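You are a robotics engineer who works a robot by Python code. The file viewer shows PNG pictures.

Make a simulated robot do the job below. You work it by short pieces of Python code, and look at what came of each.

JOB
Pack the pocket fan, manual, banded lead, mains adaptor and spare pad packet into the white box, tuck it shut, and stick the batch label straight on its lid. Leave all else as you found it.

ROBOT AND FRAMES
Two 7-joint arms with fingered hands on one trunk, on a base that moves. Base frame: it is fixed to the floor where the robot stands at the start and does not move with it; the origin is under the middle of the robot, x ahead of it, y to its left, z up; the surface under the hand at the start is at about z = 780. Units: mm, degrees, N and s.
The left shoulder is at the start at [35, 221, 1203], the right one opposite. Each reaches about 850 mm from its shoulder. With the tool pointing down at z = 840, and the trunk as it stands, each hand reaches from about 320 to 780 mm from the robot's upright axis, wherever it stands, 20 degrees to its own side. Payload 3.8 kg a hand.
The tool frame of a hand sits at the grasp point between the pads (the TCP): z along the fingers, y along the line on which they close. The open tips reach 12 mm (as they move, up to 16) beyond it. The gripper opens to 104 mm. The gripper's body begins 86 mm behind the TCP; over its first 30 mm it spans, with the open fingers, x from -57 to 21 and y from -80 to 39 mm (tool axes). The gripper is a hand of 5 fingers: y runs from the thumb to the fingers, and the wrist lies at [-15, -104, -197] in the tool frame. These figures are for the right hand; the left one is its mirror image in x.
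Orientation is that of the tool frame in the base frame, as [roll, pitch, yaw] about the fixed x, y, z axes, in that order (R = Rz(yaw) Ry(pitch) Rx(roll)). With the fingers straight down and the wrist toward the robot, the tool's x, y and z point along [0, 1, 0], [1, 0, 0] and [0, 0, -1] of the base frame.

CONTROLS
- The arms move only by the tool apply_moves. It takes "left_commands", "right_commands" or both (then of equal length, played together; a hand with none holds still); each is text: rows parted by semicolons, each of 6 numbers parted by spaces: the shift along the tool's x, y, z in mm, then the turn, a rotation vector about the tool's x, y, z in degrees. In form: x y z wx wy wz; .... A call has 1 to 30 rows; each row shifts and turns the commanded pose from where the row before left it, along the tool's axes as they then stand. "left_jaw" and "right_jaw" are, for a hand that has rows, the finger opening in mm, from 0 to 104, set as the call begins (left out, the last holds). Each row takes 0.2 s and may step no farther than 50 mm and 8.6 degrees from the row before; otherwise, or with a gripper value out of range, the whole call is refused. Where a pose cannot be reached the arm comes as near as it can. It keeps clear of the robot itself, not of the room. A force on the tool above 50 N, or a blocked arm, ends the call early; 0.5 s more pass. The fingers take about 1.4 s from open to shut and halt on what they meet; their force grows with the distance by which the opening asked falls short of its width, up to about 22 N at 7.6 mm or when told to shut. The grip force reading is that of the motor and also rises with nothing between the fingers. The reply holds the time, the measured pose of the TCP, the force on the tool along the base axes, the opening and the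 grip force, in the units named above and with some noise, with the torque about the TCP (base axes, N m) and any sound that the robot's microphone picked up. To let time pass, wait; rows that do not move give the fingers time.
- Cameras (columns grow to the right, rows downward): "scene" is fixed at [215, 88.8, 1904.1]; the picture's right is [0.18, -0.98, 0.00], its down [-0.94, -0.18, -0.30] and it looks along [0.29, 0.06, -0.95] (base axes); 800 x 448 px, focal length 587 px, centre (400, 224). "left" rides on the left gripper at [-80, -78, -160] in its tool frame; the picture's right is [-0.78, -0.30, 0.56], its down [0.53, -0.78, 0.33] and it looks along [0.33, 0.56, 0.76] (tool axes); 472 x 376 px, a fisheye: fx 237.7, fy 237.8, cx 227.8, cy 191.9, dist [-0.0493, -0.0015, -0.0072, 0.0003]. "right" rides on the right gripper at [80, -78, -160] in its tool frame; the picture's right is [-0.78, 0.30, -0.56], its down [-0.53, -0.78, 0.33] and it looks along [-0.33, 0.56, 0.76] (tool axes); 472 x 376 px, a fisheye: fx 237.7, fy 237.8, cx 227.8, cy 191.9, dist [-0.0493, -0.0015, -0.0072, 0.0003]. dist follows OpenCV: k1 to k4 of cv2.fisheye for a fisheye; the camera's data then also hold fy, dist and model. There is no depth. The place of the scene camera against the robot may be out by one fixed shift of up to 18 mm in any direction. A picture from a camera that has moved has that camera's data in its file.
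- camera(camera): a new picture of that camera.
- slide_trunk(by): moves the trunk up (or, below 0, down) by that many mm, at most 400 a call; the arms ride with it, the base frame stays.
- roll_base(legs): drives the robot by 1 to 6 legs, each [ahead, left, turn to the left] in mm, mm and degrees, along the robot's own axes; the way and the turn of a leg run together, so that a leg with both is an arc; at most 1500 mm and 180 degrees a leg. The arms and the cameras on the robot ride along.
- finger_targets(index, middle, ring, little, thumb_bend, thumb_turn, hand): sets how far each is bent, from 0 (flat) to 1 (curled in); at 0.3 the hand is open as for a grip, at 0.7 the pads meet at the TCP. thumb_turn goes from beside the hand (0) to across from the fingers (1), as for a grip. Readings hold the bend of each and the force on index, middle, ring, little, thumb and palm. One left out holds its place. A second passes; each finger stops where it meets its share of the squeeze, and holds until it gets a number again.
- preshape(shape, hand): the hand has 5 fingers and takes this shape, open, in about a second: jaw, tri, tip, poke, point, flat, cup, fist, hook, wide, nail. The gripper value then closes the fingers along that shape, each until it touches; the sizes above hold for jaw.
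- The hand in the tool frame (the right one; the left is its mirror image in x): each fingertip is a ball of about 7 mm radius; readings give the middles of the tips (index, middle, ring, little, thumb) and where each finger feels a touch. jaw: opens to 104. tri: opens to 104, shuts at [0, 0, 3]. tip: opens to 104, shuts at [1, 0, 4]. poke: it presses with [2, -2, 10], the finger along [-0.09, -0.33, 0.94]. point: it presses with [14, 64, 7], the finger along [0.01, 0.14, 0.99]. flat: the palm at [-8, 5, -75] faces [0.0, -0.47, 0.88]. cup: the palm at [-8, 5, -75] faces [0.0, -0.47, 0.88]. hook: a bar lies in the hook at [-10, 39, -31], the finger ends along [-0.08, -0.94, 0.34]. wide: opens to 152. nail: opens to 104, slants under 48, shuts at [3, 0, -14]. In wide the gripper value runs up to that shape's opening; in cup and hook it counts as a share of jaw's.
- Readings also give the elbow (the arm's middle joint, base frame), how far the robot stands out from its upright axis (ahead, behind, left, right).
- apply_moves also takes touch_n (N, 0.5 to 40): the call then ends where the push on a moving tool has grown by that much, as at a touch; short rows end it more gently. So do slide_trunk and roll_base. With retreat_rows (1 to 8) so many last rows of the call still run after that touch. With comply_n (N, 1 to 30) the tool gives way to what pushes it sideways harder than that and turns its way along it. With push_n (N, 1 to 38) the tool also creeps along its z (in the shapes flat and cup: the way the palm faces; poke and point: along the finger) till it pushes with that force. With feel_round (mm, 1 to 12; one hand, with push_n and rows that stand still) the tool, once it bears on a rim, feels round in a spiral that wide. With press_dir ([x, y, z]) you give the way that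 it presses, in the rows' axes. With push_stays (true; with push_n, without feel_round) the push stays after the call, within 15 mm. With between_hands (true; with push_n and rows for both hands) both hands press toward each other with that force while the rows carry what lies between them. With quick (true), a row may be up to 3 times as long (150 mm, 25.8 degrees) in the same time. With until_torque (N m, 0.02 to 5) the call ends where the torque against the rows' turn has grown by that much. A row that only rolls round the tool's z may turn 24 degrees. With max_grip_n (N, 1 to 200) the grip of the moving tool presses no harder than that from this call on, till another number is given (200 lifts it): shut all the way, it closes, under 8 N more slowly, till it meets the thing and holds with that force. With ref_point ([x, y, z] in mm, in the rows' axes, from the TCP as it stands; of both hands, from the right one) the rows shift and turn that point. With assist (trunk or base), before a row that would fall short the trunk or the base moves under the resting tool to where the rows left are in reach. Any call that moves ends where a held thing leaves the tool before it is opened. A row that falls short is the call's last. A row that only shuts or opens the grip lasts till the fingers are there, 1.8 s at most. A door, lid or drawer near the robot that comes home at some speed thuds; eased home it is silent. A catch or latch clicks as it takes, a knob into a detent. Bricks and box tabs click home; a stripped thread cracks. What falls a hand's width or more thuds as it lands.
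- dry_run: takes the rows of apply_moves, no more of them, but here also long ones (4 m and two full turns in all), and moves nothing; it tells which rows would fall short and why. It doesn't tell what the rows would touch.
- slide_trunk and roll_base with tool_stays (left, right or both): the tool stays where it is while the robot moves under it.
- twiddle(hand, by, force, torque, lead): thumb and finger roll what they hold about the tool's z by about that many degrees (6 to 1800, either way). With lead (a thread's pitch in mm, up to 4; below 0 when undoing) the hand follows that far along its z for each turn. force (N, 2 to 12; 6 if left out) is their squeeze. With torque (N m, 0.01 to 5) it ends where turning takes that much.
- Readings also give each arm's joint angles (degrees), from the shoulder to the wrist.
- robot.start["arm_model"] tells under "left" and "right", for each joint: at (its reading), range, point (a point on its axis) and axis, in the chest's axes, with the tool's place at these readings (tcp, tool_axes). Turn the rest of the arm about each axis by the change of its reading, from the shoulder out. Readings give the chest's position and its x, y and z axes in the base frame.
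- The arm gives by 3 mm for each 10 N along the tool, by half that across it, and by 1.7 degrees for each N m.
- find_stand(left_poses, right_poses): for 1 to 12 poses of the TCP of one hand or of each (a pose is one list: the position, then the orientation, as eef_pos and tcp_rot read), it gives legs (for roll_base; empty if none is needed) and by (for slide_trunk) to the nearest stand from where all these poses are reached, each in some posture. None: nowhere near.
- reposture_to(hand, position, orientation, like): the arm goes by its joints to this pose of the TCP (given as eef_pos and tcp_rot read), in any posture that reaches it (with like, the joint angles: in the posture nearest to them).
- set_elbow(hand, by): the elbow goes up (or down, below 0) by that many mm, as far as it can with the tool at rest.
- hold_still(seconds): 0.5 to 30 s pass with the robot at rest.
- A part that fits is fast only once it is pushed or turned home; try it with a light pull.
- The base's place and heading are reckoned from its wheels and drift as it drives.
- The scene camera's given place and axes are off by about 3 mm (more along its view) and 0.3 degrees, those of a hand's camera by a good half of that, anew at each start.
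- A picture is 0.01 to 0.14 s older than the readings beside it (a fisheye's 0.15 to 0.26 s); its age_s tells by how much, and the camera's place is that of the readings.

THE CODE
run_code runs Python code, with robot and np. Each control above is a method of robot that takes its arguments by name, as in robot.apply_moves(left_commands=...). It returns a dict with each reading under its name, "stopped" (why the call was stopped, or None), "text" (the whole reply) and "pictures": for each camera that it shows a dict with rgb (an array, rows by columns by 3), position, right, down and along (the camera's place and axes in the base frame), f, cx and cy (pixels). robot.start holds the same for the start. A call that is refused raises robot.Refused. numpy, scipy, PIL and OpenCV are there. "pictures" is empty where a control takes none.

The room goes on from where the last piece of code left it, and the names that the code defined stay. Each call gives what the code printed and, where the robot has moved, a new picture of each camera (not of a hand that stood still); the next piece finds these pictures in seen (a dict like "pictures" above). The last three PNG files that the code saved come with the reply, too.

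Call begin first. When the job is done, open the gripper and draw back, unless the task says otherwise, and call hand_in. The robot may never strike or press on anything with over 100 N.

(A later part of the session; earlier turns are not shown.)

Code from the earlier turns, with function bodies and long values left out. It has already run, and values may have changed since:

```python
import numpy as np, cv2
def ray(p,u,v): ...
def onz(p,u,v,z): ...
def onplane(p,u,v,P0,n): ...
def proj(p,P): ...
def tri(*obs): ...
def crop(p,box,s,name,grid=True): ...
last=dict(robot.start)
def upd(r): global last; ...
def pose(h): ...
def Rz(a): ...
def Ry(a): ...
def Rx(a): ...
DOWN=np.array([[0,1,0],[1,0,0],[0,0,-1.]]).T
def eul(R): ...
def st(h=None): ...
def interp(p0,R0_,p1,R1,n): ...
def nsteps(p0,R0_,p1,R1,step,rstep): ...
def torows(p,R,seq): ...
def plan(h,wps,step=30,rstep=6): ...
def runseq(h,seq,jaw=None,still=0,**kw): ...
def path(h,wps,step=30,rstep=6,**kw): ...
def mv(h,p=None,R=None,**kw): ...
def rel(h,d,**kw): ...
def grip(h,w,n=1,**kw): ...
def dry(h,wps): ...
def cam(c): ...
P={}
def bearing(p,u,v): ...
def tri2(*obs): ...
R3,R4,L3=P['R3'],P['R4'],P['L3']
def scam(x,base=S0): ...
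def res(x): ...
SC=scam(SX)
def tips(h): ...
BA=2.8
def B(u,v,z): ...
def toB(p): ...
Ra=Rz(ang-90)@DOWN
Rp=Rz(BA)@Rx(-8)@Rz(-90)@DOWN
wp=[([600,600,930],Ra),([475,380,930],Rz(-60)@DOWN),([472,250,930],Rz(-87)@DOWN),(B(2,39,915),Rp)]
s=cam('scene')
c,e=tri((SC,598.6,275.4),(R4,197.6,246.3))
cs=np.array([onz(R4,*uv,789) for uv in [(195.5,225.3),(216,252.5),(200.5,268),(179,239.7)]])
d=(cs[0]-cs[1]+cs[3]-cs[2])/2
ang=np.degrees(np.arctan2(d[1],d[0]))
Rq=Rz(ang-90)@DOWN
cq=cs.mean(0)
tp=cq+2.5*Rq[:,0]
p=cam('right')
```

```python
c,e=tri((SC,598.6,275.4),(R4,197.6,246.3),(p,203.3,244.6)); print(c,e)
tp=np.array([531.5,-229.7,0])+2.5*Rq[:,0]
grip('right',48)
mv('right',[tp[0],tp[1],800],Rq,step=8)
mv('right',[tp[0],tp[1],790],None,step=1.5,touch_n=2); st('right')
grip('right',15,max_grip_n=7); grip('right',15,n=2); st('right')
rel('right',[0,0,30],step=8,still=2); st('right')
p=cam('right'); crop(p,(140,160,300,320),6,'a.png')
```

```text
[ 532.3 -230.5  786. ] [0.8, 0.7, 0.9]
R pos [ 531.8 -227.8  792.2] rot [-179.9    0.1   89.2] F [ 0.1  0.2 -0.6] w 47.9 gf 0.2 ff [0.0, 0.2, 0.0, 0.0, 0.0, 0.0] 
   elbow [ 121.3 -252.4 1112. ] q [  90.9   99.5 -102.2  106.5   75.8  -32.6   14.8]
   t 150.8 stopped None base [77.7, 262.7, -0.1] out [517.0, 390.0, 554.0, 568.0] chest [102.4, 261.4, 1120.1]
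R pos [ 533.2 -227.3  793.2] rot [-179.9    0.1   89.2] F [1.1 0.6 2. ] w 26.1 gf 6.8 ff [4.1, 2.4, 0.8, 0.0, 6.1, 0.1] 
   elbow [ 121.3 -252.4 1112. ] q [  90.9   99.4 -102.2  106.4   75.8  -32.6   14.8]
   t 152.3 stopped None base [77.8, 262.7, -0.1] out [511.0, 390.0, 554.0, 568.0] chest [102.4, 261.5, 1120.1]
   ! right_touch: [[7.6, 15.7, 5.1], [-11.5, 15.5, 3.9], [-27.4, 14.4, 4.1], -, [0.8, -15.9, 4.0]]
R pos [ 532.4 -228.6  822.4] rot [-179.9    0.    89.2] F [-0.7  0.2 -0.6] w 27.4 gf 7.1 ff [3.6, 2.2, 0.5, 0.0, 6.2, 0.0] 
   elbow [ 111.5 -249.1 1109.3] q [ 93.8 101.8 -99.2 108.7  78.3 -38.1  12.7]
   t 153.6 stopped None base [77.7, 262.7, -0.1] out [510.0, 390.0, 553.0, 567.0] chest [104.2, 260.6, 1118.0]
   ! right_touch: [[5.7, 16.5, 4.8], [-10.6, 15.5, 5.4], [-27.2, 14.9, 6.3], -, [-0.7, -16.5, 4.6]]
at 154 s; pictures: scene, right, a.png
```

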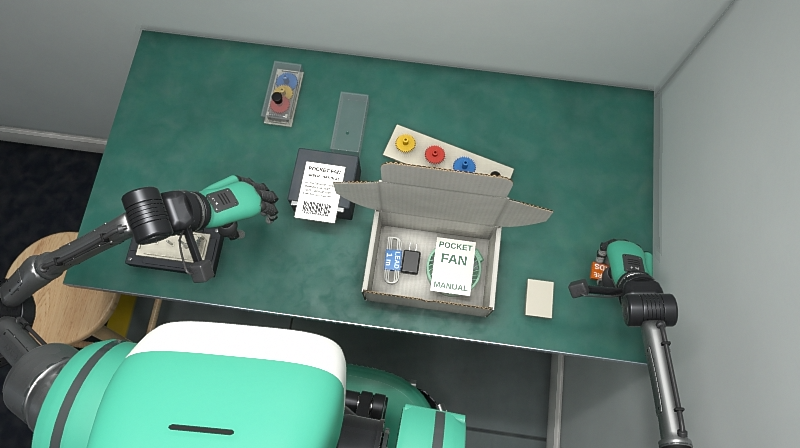

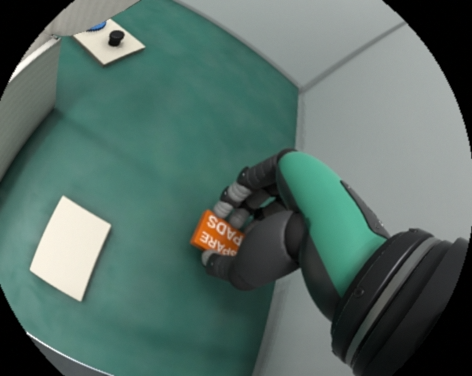

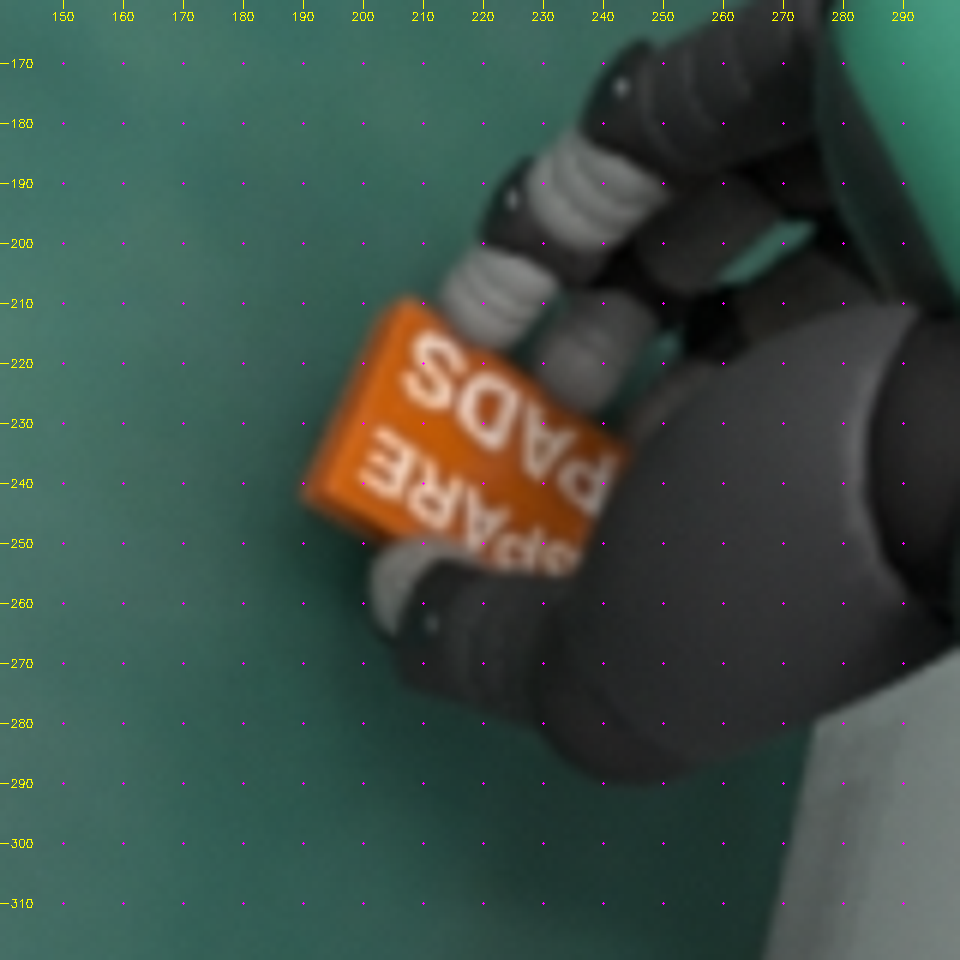

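```python
Rp=Rz(90)@DOWN
path('right',[([500,-190,900],Rz(20)@DOWN),([468,-130,925],Rz(60)@DOWN),([470,-50,920],Rp),(B(0,-36,905),Rp)],step=25,rstep=6); st('right')
mv('right',B(3,-36,838),Rp,step=8,touch_n=4); st('right')
if not last['stopped']:
    mv('right',B(3,-36,820),None,step=2,touch_n=2.5); st('right')
p=cam('right'); crop(p,(60,100,340,376),4,'a.png')
```

```text
STOP: stopped in row 20 (right hand): the held thing left the tool; the commanded pose is now the measured one
R pos [474.5 -27.1 916.3] rot [180.    0.1 179.5] F [ 0.2  0.9 -0.8] w 17.2 gf 7.0 ff [0.0, 0.0, 0.0, 0.1, 0.0, 0.0] 
   elbow [ 181.6 -253.  1109. ] q [101.1  88.3 -89.8 114.9 124.  -74.6 -67.5]
   t 157.9 stopped stopped in row 20 (right hand): the held thing left the tool; the commanded pose is now the measured one base [77.8, 262.6, -0.1] out [459.0, 390.0, 553.0, 576.0] chest [104.2, 258.3, 1117.4]
   ! heard: thud
R pos [491.8  54.7 838.7] rot [-179.9   -0.1  179.9] F [ 0.2  1.2 -0.3] w 14.9 gf 0.1 ff [0.0, 0.0, 0.1, 0.1, 0.1, 0.1] 
   elbow [ 240.6 -235.3 1093.8] q [ 92.3  75.9 -93.8 115.8 115.3 -58.8 -61.2]
   t 163.0 stopped None base [77.7, 262.7, -0.1] out [475.0, 390.0, 553.0, 564.0] chest [104.2, 261.0, 1117.1]
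STOP: stopped in row 8 (right hand): the force on the tool changed by as much as was asked; the commanded pose now lies on the row's line, as far along as the tool got
R pos [489.5  54.9 827.2] rot [-179.9   -0.1 -180. ] F [-0.5 -0.1  2.3] w 15.0 gf 0.1 ff [0.3, 0.0, 0.0, 0.0, 0.9, 0.1] 
   elbow [ 241.2 -237.  1091.5] q [ 91.   75.4 -94.1 115.3 114.8 -57.6 -62. ]
   t 165.1 stopped stopped in row 8 (right hand): the force on the tool changed by as much as was asked; the commanded pose now lies on the row's line, as far along as the tool got base [77.7, 262.7, -0.1] out [475.0, 390.0, 553.0, 564.0] chest [103.8, 261.0, 1117.2]
   ! right_touch: [-, -, -, -, [4.1, -18.9, 11.7]]
at 165 s; pictures: scene, right, a.png
```

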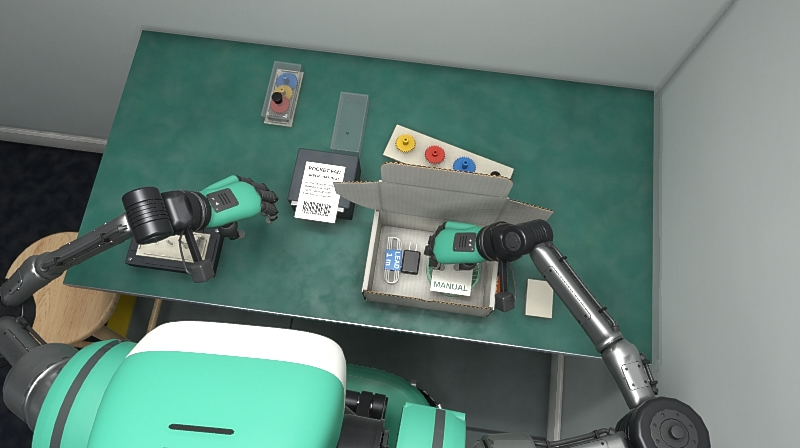

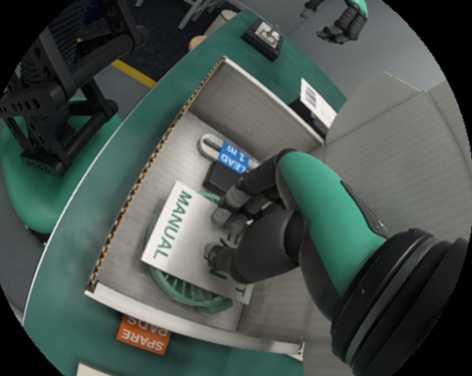

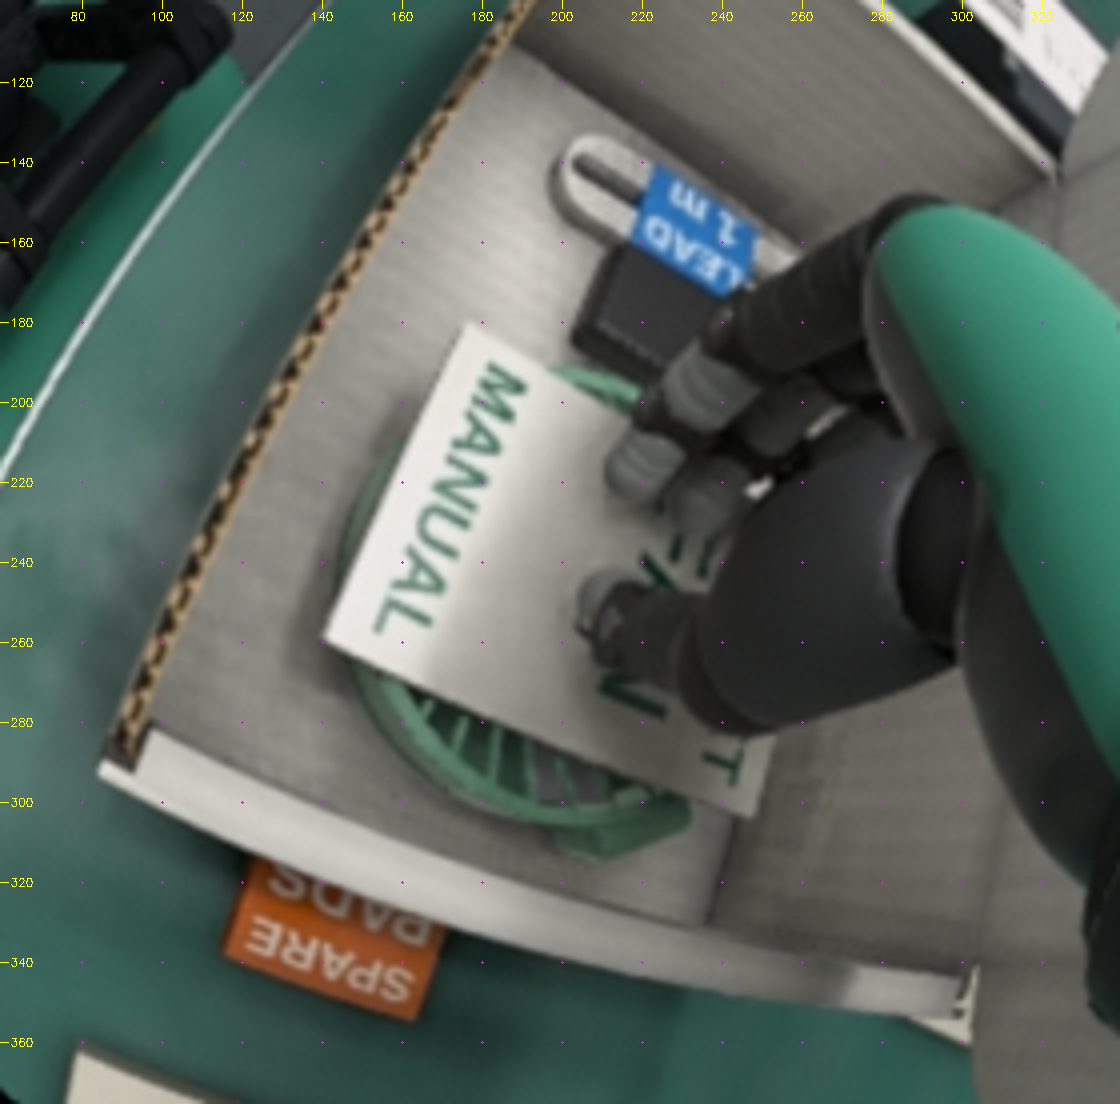

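```python
mv('right',B(0,-36,870),None,step=10); mv('right',B(-10,-40,925),None,step=20)
mv('right',[465,-70,905],Rz(88)@DOWN,still=2); st('right')
p=cam('right');P['R13']=p; crop(p,(80,160,280,360),5,'a.png')
s=cam('scene'); crop(s,(470,240,580,330),10,'b.png')
```

```text
R pos [465.7 -70.7 903.3] rot [-179.9   -0.2  177.9] F [-0.1  0.9 -1.4] w 15.0 gf 0.1 ff [0.0, 0.0, 0.0, 0.0, 0.0, 0.0] 
   elbow [ 158.5 -252.9 1109.8] q [ 93.   92.8 -84.  111.9 125.  -76.3 -73.8]
   t 169.0 stopped None base [77.7, 262.7, -0.1] out [459.0, 390.0, 553.0, 575.0] chest [104.1, 261.1, 1117.2]
at 169 s; pictures: scene, right, a.png, b.png
```

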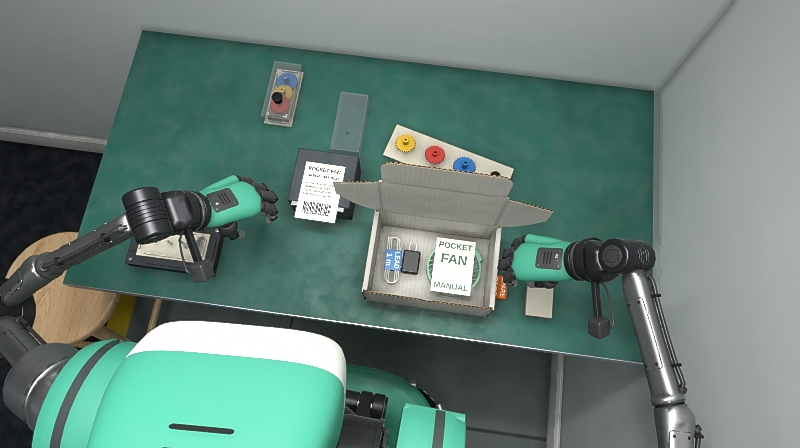

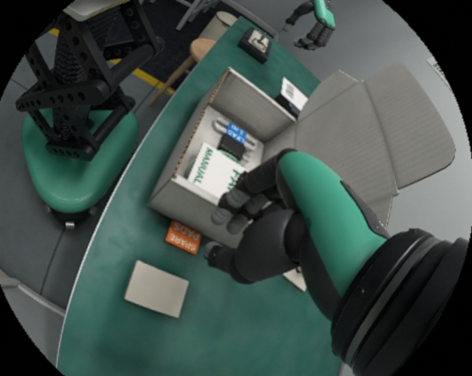

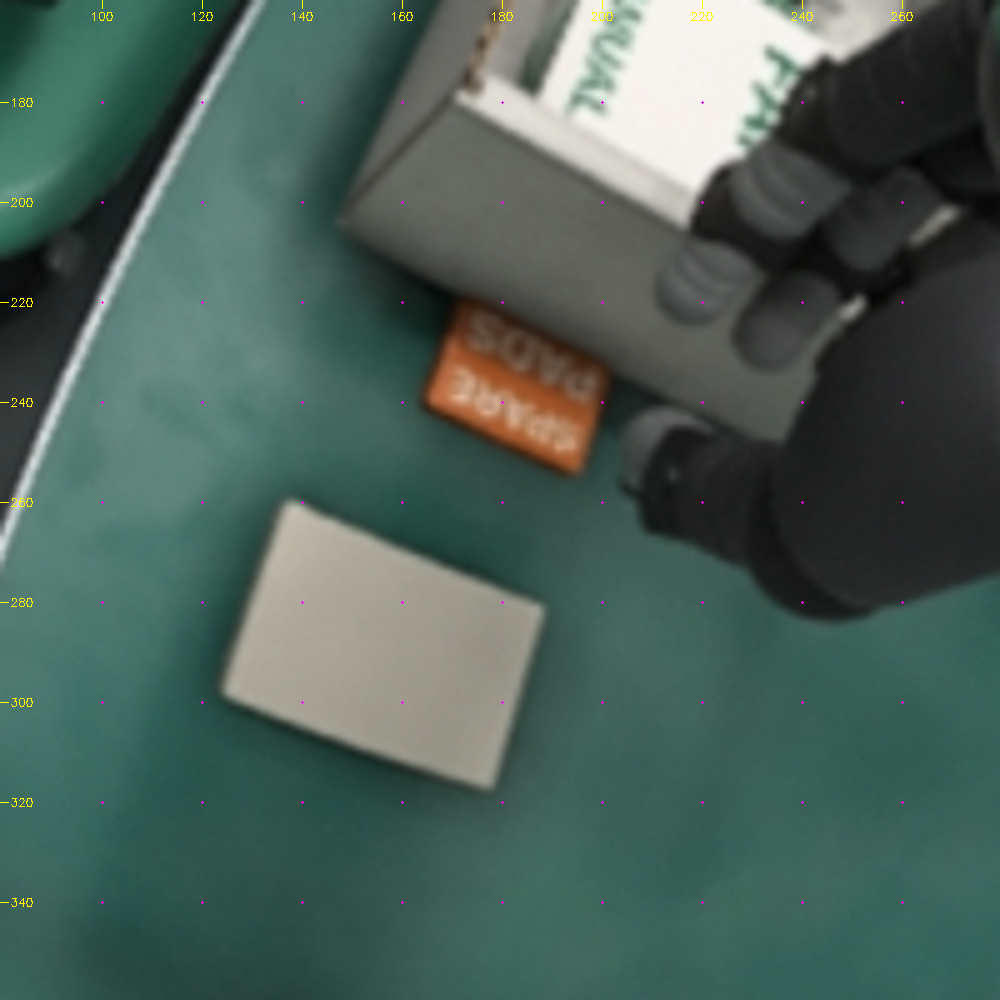

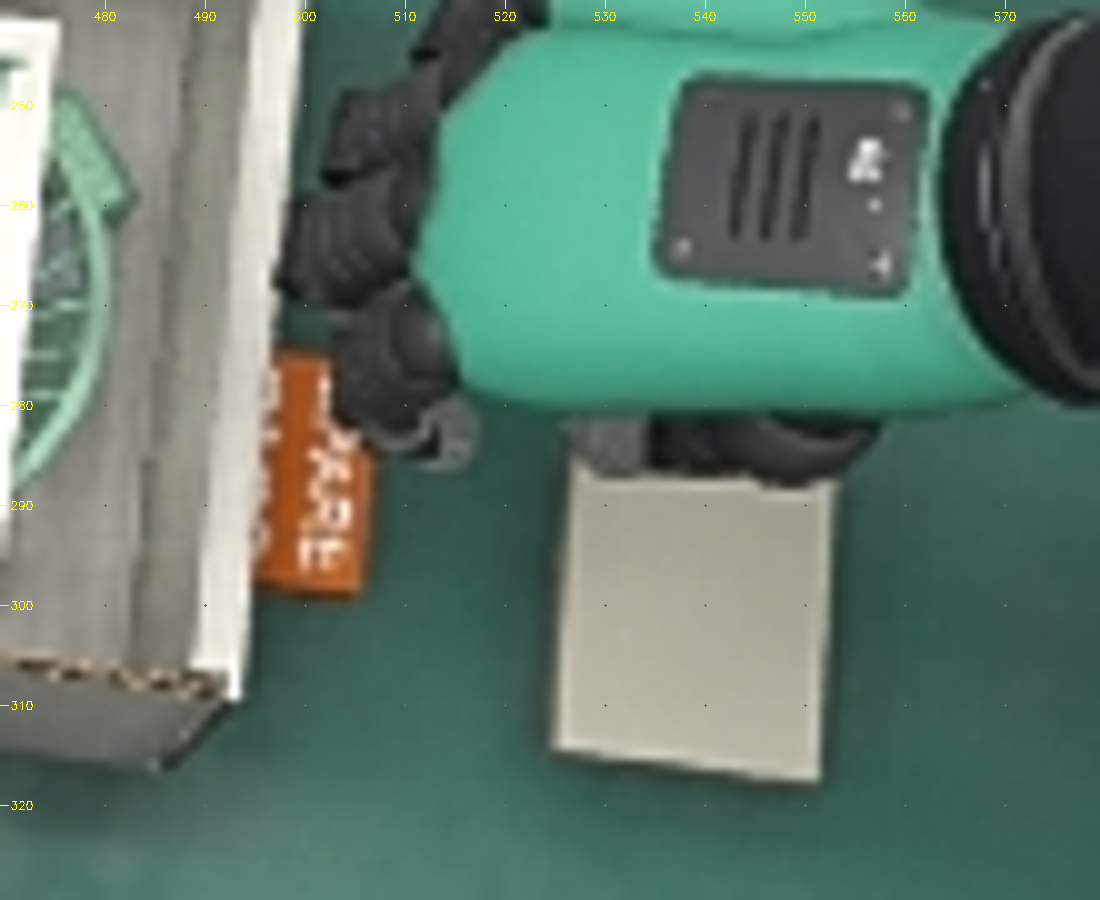

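```python
R13=P['R13']
cs=np.array([onz(R13,*uv,788) for uv in [(171,219),(202,234),(195.5,253),(164.7,238.7)]]); print(cs,cs.mean(0),[toB(c) for c in cs])
print('block',[onz(R13,*uv,793) for uv in [(137,259.5),(188.5,281),(178,317.5),(124,298.3)]])
mv('right',[470,-110,890],Rz(3)@DOWN,step=25); st('right')
upd(robot.preshape(shape='nail',hand='right'))
for w in (58,45,32,42):
    grip('right',w); print(w,last['right_gripper_width'],last['right_fingertips'])
    if w==32: p=cam('right'); crop(p,(170,130,330,320),5,'a.png')
s=cam('scene'); crop(s,(490,220,620,340),8,'b.png')
```

```text
[[446.9 -32.4 788. ]
 [494.  -29.7 788. ]
 [494.4 -57.9 788. ]
 [449.4 -59.8 788. ]] [471.2 -44.9 788. ] [array([ -46. , -121.6,  788. ]), array([   1.2, -121.3,  788. ]), array([   0.2, -149.5,  788. ]), array([ -44.8, -149.1,  788. ])]
block [array([ 427.1, -100.3,  793. ]), array([496. , -97.1, 793. ]), array([ 498.6, -146.1,  793. ]), array([ 429.8, -149.3,  793. ])]
R pos [ 469.5 -110.7  890. ] rot [179.8   0.2  93.2] F [ 0.  -0.2 -0.5] w 15.0 gf 0.0 ff [0.0, 0.0, 0.1, 0.0, 0.1, 0.0] 
   elbow [  57.2 -241.2 1130.1] q [ 89.5 112.6 -86.3 137.4  70.5 -48.9  29.5]
   t 172.5 stopped None base [77.7, 262.7, -0.1] out [459.0, 390.0, 554.0, 566.0] chest [103.0, 260.8, 1119.2]
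58 58.4 [[0.2, 36.5, -5.9], [-9.8, -4.3, -47.7], [-25.7, -6.7, -56.4], [-35.4, -7.1, -62.6], [0.0, -37.1, -6.7]]
45 44.2 [[1.0, 29.0, -14.0], [-8.9, -4.5, -47.8], [-24.8, -6.2, -55.5], [-36.0, -8.1, -61.2], [1.1, -29.8, -14.0]]
32 32.6 [[2.6, 23.0, -14.0], [-9.2, -3.9, -48.0], [-24.9, -6.8, -56.0], [-36.0, -7.7, -61.7], [1.9, -23.9, -14.9]]
42 42.5 [[0.7, 27.3, -14.2], [-9.1, -4.2, -47.1], [-25.0, -7.0, -55.1], [-36.0, -7.7, -61.7], [1.3, -29.5, -15.3]]
at 178 s; pictures: scene, right, a.png, b.png
```

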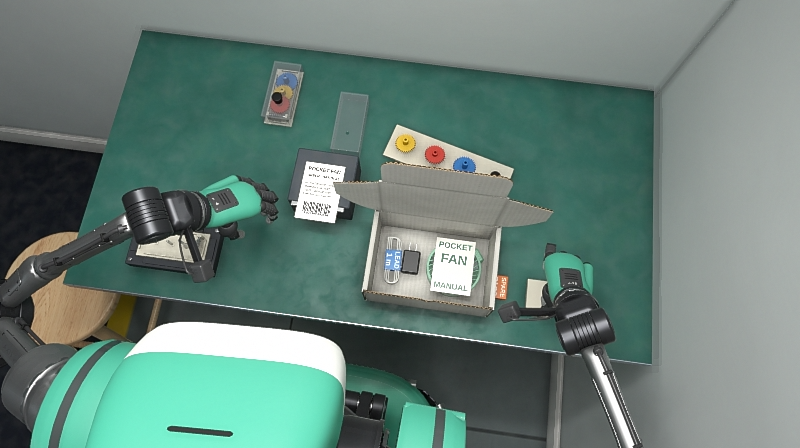

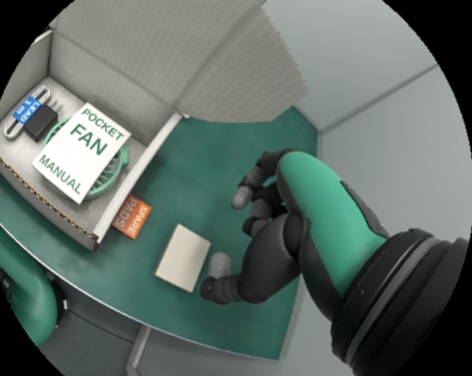

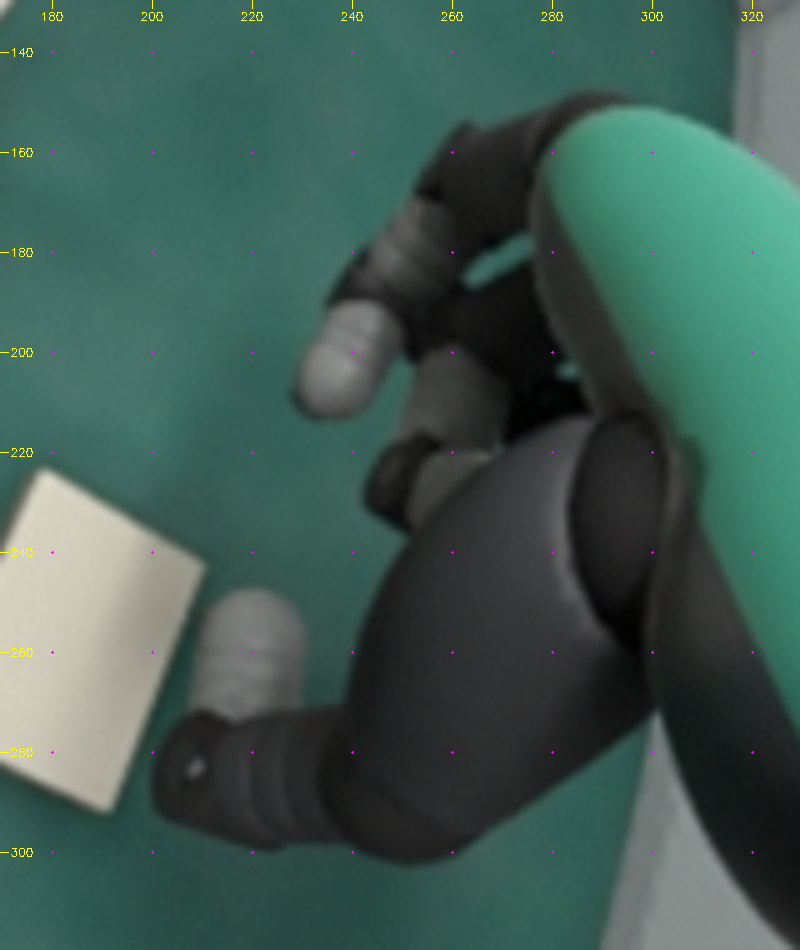

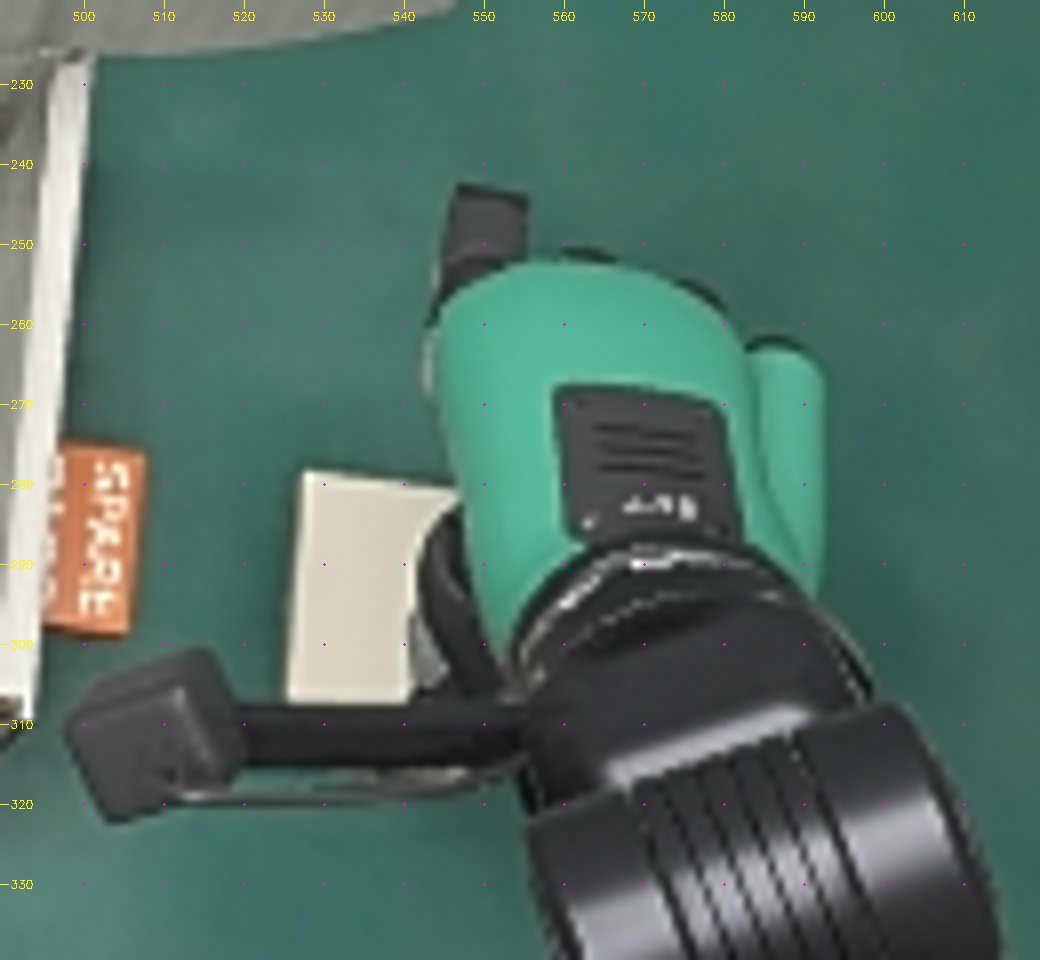

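```python
class Halt(Exception): pass
def chk():
    if last.get('stopped'): st(); raise Halt(last['stopped'])
Rn=Rx(15)@Rz(2.8)@DOWN
def tcp_for(pt,R,off): return np.array(pt,float)-R@np.array(off,float)
grip('right',60)
off=np.array(last['right_fingertips'])[[0,4]].mean(0); print(off)
mv('right',tcp_for([471.3,-75,830],Rn,off),Rn,step=15); chk()
mv('right',tcp_for([471.3,-46.5,806],Rn,off),Rn,step=6,touch_n=4); st('right'); print(tips('right')[[0,4]])
p=cam('right'); crop(p,(150,150,310,330),6,'a.png'); print([proj(p,c) for c in cs])
```

```text
[ 0.2 -0.5 -5.4]
R pos [470.3 -45.6 801.8] rot [179.6 -14.8  92.7] F [ 0.3  0.4 -0.1] w 59.5 gf 0.2 ff [0.1, 0.0, 0.0, 0.1, 0.1, 0.0] 
   elbow [  97.4 -248.4 1116.9] q [  84.3  104.9 -100.7  134.2   59.9  -29.6   44. ]
   t 181.9 stopped None base [77.7, 262.7, -0.1] out [459.0, 390.0, 554.0, 577.0] chest [104.9, 261.2, 1116.0]
[[507.6 -45.5 807.1]
 [432.1 -48.2 807.1]]
[array([192.1, 257.9]), array([209.9, 211.6]), array([237.1, 225.1]), array([222.3, 269.1])]
at 182 s; pictures: scene, right, a.png
```

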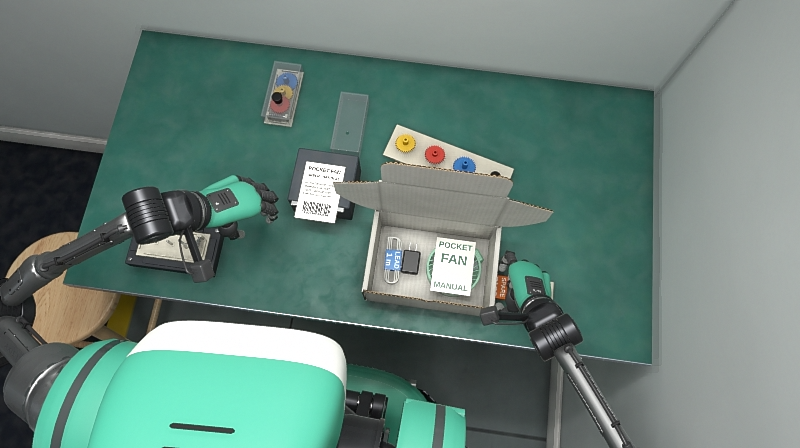

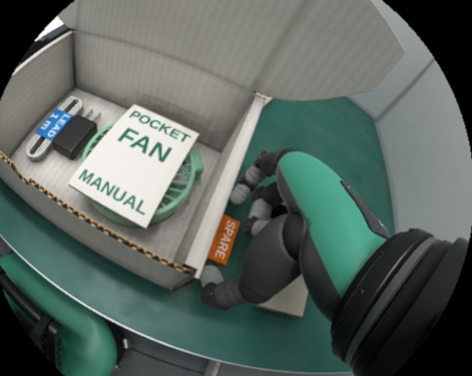

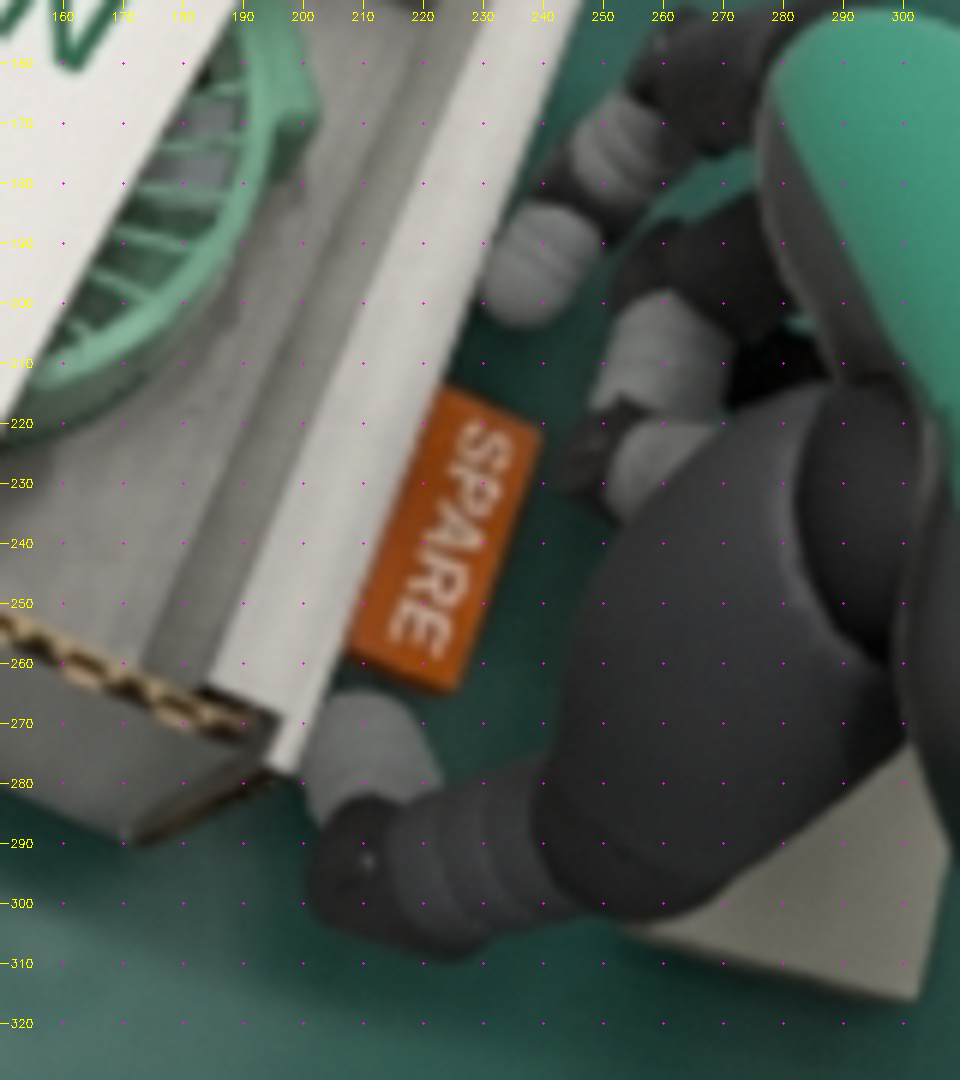

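```python
a=tri((R13,195.5,253),(p,240,221.7));b=tri((R13,164.7,238.7),(p,225.3,263.3));print(a,b)
cx=(a[0][0]+b[0][0])/2-0.7
mv('right',tcp_for([cx,-47,792],Rn,off),Rn,step=4,touch_n=4); chk()
rel('right',[0,0,-9],step=1,touch_n=2); st('right'); print(tips('right')[[0,4]])
grip('right',52,max_grip_n=5); st('right'); print(tips('right')[[0,4]])
rel('right',[0,0,-8],step=1,touch_n=2); st('right'); print(tips('right')[[0,4]])
p=cam('right'); crop(p,(150,150,310,330),6,'a.png')
```

```text
(array([494.5, -58.6, 792.4]), [1.8, 1.8]) (array([451.5, -59.9, 790.8]), [2.8, 2.8])
STOP: stopped in row 5 (right hand): the force on the tool changed by as much as was asked; the commanded pose now lies on the row's line, as far along as the tool got
R pos [474.1 -47.1 785.3] rot [179.  -14.8  93.4] F [0.3 0.2 2.4] w 59.3 gf 0.0 ff [0.0, 0.0, 0.1, 0.1, 2.7, 0.1] 
   elbow [ 107.1 -251.1 1115.8] q [  83.1  102.9 -102.6  131.9   56.3  -26.7   45.9]
   t 184.6 stopped stopped in row 5 (right hand): the force on the tool changed by as much as was asked; the commanded pose now lies on the row's line, as far along as the tool got base [77.8, 262.7, -0.1] out [459.0, 390.0, 554.0, 579.0] chest [104.7, 261.3, 1116.0]
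   ! right_touch: [-, -, -, -, [-3.4, -36.3, 4.9]]
[[511.3 -46.6 791. ]
 [437.2 -50.7 790.4]]
R pos [473.7 -46.2 783.7] rot [178.9 -14.9  93.4] F [-0.1  0.5 -0.1] w 52.9 gf 0.1 ff [0.0, 0.0, 0.0, 0.0, 0.0, 0.1] 
   elbow [ 107.1 -251.1 1115.8] q [  83.1  102.9 -102.9  131.9   55.7  -26.4   46.2]
   t 185.9 stopped None base [77.7, 262.7, -0.1] out [461.0, 390.0, 554.0, 579.0] chest [104.8, 261.2, 1116.0]
[[506.2 -47.2 794.6]
 [440.9 -51.6 794.6]]
STOP: stopped in row 8 (right hand): the force on the tool changed by as much as was asked; the commanded pose now lies on the row's line, as far along as the tool got
R pos [473.5 -46.1 778.2] rot [178.9 -14.8  93.3] F [ 0.6 -1.1  2.7] w 52.7 gf 0.1 ff [0.0, 0.0, 0.0, 0.1, 2.7, 0.1] 
   elbow [ 108.8 -252.2 1111.9] q [  82.8  102.  -103.5  131.2   54.1  -25.8   47.5]
   t 188.2 stopped stopped in row 8 (right hand): the force on the tool changed by as much as was asked; the commanded pose now lies on the row's line, as far along as the tool got base [77.8, 262.7, -0.1] out [462.0, 390.0, 554.0, 579.0] chest [104.7, 261.2, 1116.1]
   ! right_touch: [-, -, -, -, [-3.4, -30.5, -2.5]]
[[506.  -47.1 789.1]
 [439.6 -51.4 789. ]]
at 188 s; pictures: scene, right, a.png
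```

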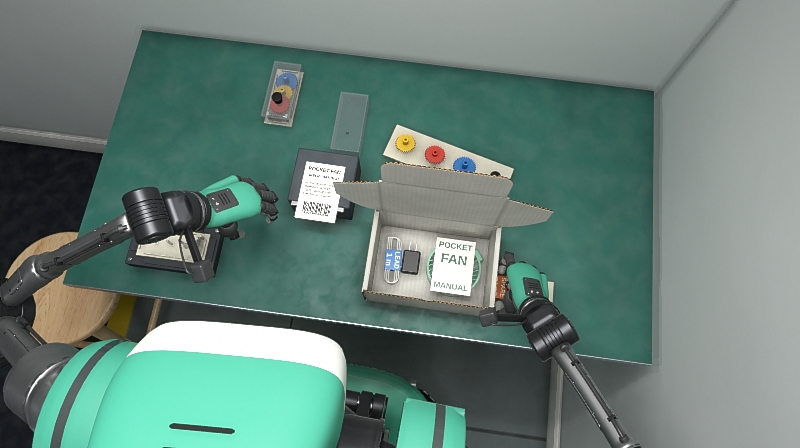

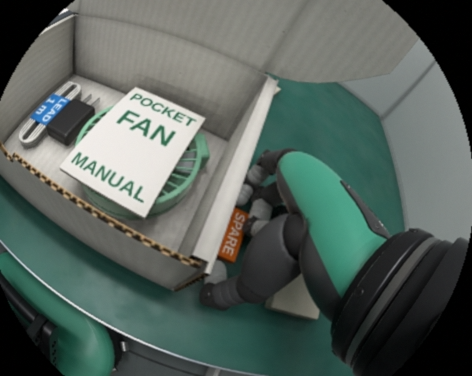

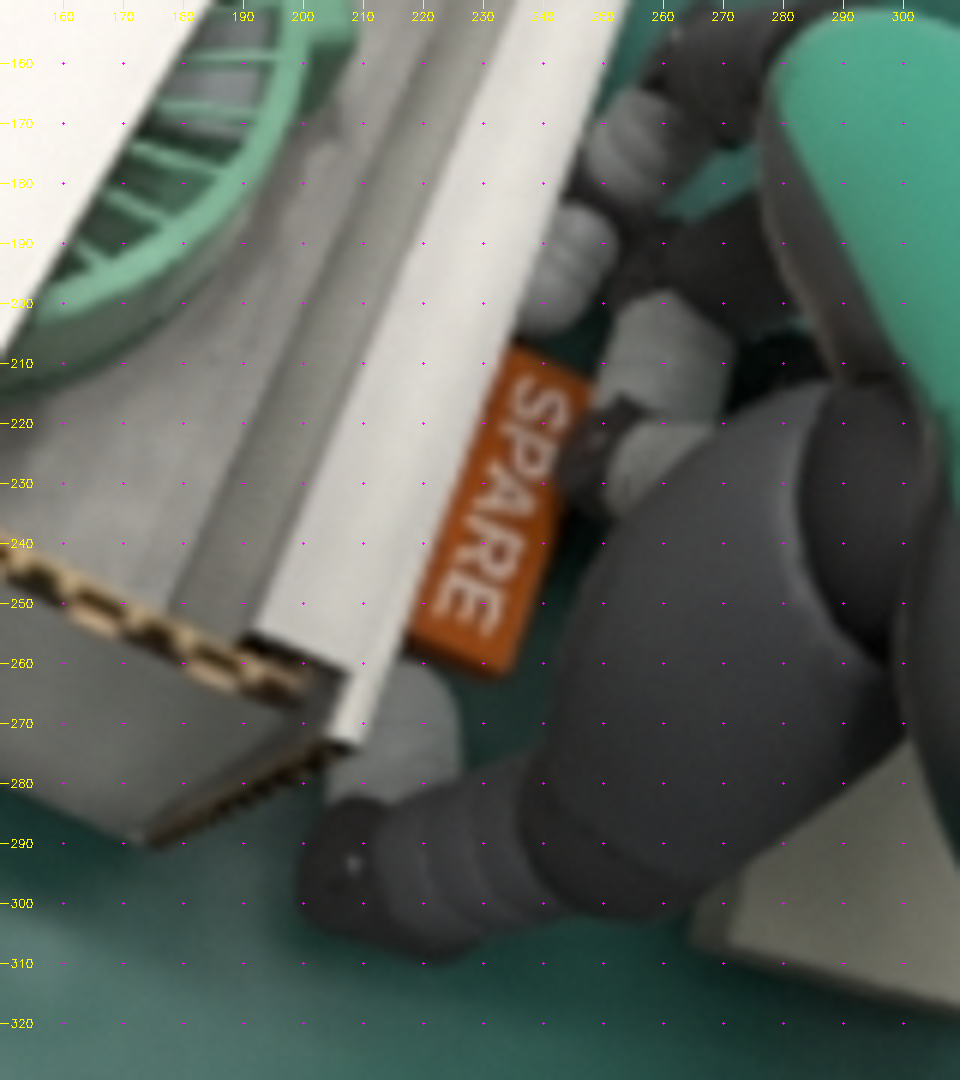

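```python
grip('right',48,max_grip_n=5); st('right'); print(tips('right')[[0,4]])
rel('right',[0,0,-7],step=1,touch_n=3); st('right'); print(tips('right')[[0,4]])
grip('right',25,n=4,max_grip_n=5,push_n=3,press_dir=list(Rn.T@np.array([0,0,-1.]))); st('right'); print(tips('right')[[0,4]])
rel('right',[0,-4,14],step=5,still=3); st('right'); print(tips('right')[[0,4]],last['right_fingertips'])
p=cam('right'); crop(p,(150,150,310,330),6,'a.png')
```

```text
R pos [473.2 -46.7 778.1] rot [178.9 -14.8  93.3] F [-0.5 -0.3 -0.3] w 49.1 gf 0.0 ff [0.1, 0.0, 0.0, 0.1, 0.0, 0.0] 
   elbow [ 107.3 -251.9 1113.1] q [  82.8  102.2 -103.7  131.4   53.8  -25.7   47.7]
   t 188.8 stopped None base [77.7, 262.7, -0.1] out [461.0, 390.0, 554.0, 579.0] chest [104.8, 261.3, 1116.0]
[[503.5 -46.9 791.4]
 [441.9 -51.2 790.6]]
STOP: stopped in row 5 (right hand): the force on the tool changed by as much as was asked; the commanded pose now lies on the row's line, as far along as the tool got
R pos [474.4 -46.4 775.3] rot [178.9 -14.8  93.3] F [ 0.8 -0.3  1.3] w 48.1 gf 0.1 ff [0.1, 0.1, 0.1, 0.0, 1.4, 0.1] 
   elbow [ 109.7 -251.9 1114. ] q [  82.6  101.8 -103.9  131.    53.2  -25.5   48.3]
   t 190.3 stopped stopped in row 5 (right hand): the force on the tool changed by as much as was asked; the commanded pose now lies on the row's line, as far along as the tool got base [77.8, 262.7, -0.1] out [462.0, 390.0, 554.0, 579.0] chest [104.8, 261.3, 1116.0]
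   ! right_touch: [-, -, -, -, [-2.5, -27.0, -5.8]]
[[504.7 -46.6 788.6]
 [441.9 -51.5 788.5]]
R pos [474.4 -46.7 773.1] rot [179.  -14.8  93.3] F [-0.7 -0.1  4.1] w 41.8 gf 5.5 ff [4.2, 0.0, 0.0, 0.1, 7.7, 0.1] 
   elbow [ 110.1 -255.4 1110. ] q [  82.5  101.6 -104.   130.8   52.9  -25.3   48.4]
   t 192.3 stopped None base [77.7, 262.7, -0.1] out [460.0, 390.0, 554.0, 579.0] chest [104.5, 261.3, 1116.1]
   ! right_touch: [[0.8, 22.5, -13.8], -, -, -, [-1.3, -25.7, -10.7]]
[[502.2 -48.1 787.4]
 [446.1 -51.2 787. ]]
R pos [473.8 -51.  786.6] rot [178.8 -14.8  93.4] F [ 0.4 -1.3 -0.5] w 41.7 gf 4.9 ff [3.8, 0.0, 0.1, 0.1, 3.7, 0.0] 
   elbow [ 104.2 -251.2 1115.9] q [  82.2  103.5 -101.5  131.6   57.8  -26.2   44.3]
   t 193.6 stopped None base [77.7, 262.7, -0.1] out [460.0, 390.0, 554.0, 578.0] chest [104.8, 261.2, 1116.0]
   ! right_touch: [[1.3, 23.4, -13.8], -, -, -, [1.1, -22.5, -13.8]]
[[501.5 -52.3 801. ]
 [445.4 -55.5 800.4]] [[0.8, 27.9, -14.1], [-8.5, -3.0, -57.2], [-25.1, -5.9, -63.5], [-36.5, -6.1, -69.3], [0.8, -28.3, -14.7]]
at 194 s; pictures: scene, right, a.png
```

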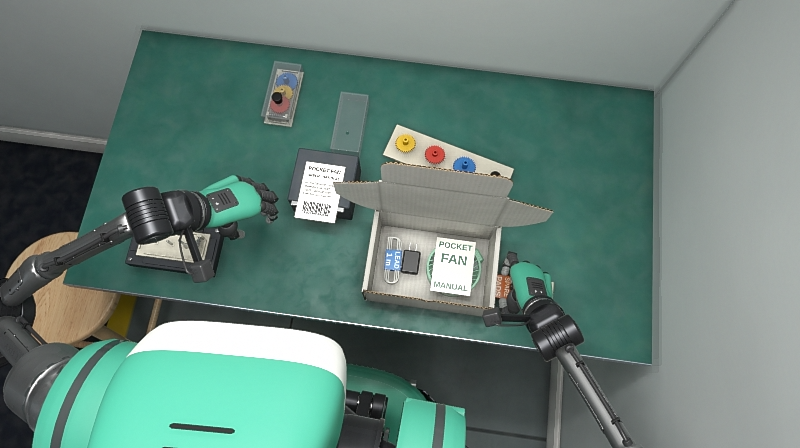

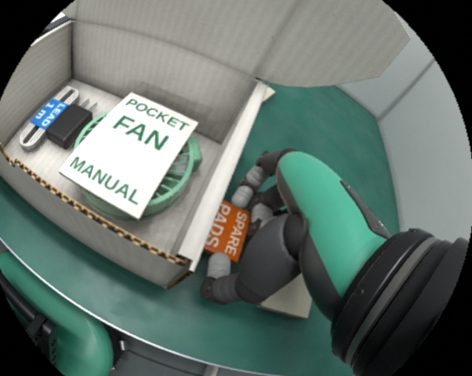

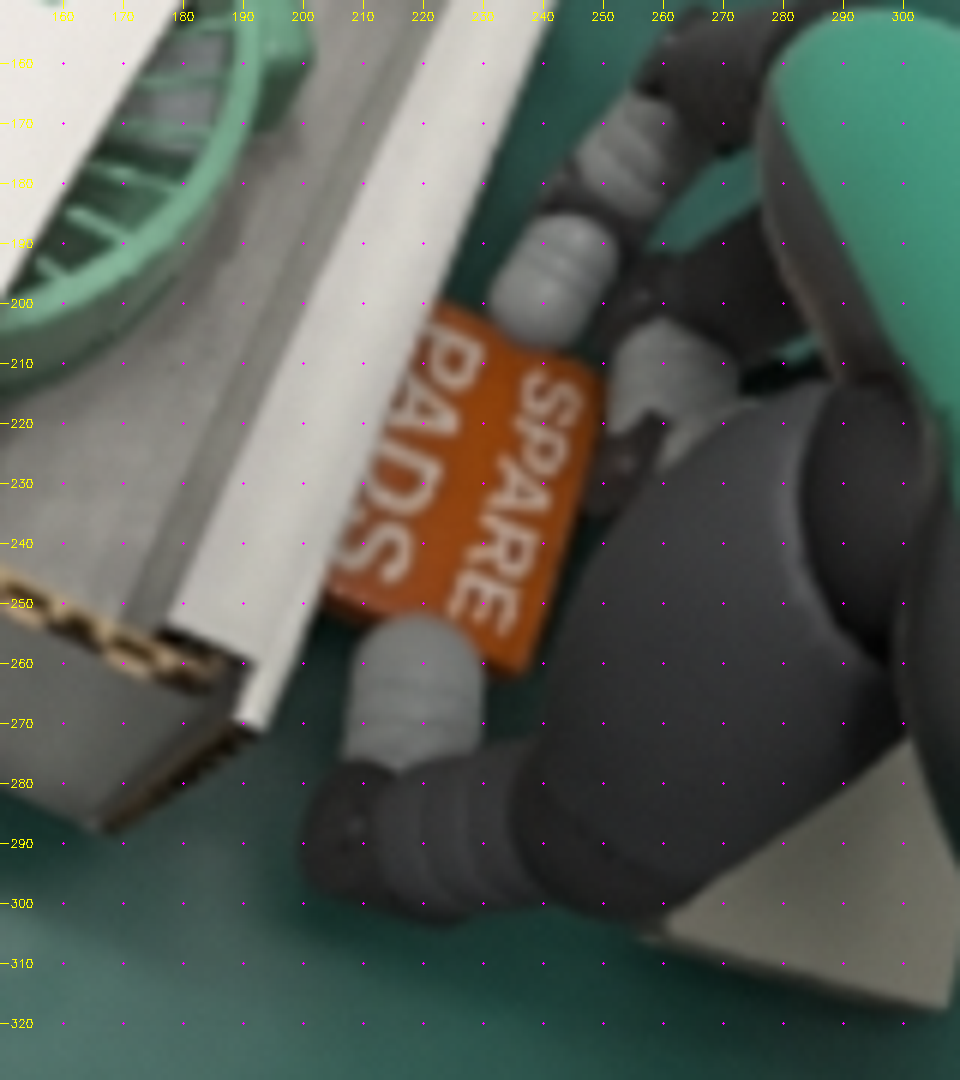

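```python
for i in range(3):
    upd(robot.hold_still(seconds=2.5)); print(last['right_gripper_width'],last['right_touch'],last['right_finger forces'],last['stopped'])
p=cam('right'); crop(p,(150,150,310,330),6,'a.png')
```

```text
41.7 [[0.9, 23.1, -13.6], None, None, None, [0.9, -21.9, -15.0]] [4.0, 0.0, 0.0, 0.0, 3.9, 0.0] None
41.8 [[0.5, 24.4, -13.1], None, None, None, [0.6, -21.3, -11.6]] [4.7, 0.0, 0.0, 0.0, 4.6, 0.0] None
40.7 [[1.1, 23.1, -12.5], None, None, None, [0.1, -22.1, -13.8]] [3.7, 0.0, 0.0, 0.0, 3.9, 0.1] None
at 201 s; pictures: scene, a.png
```

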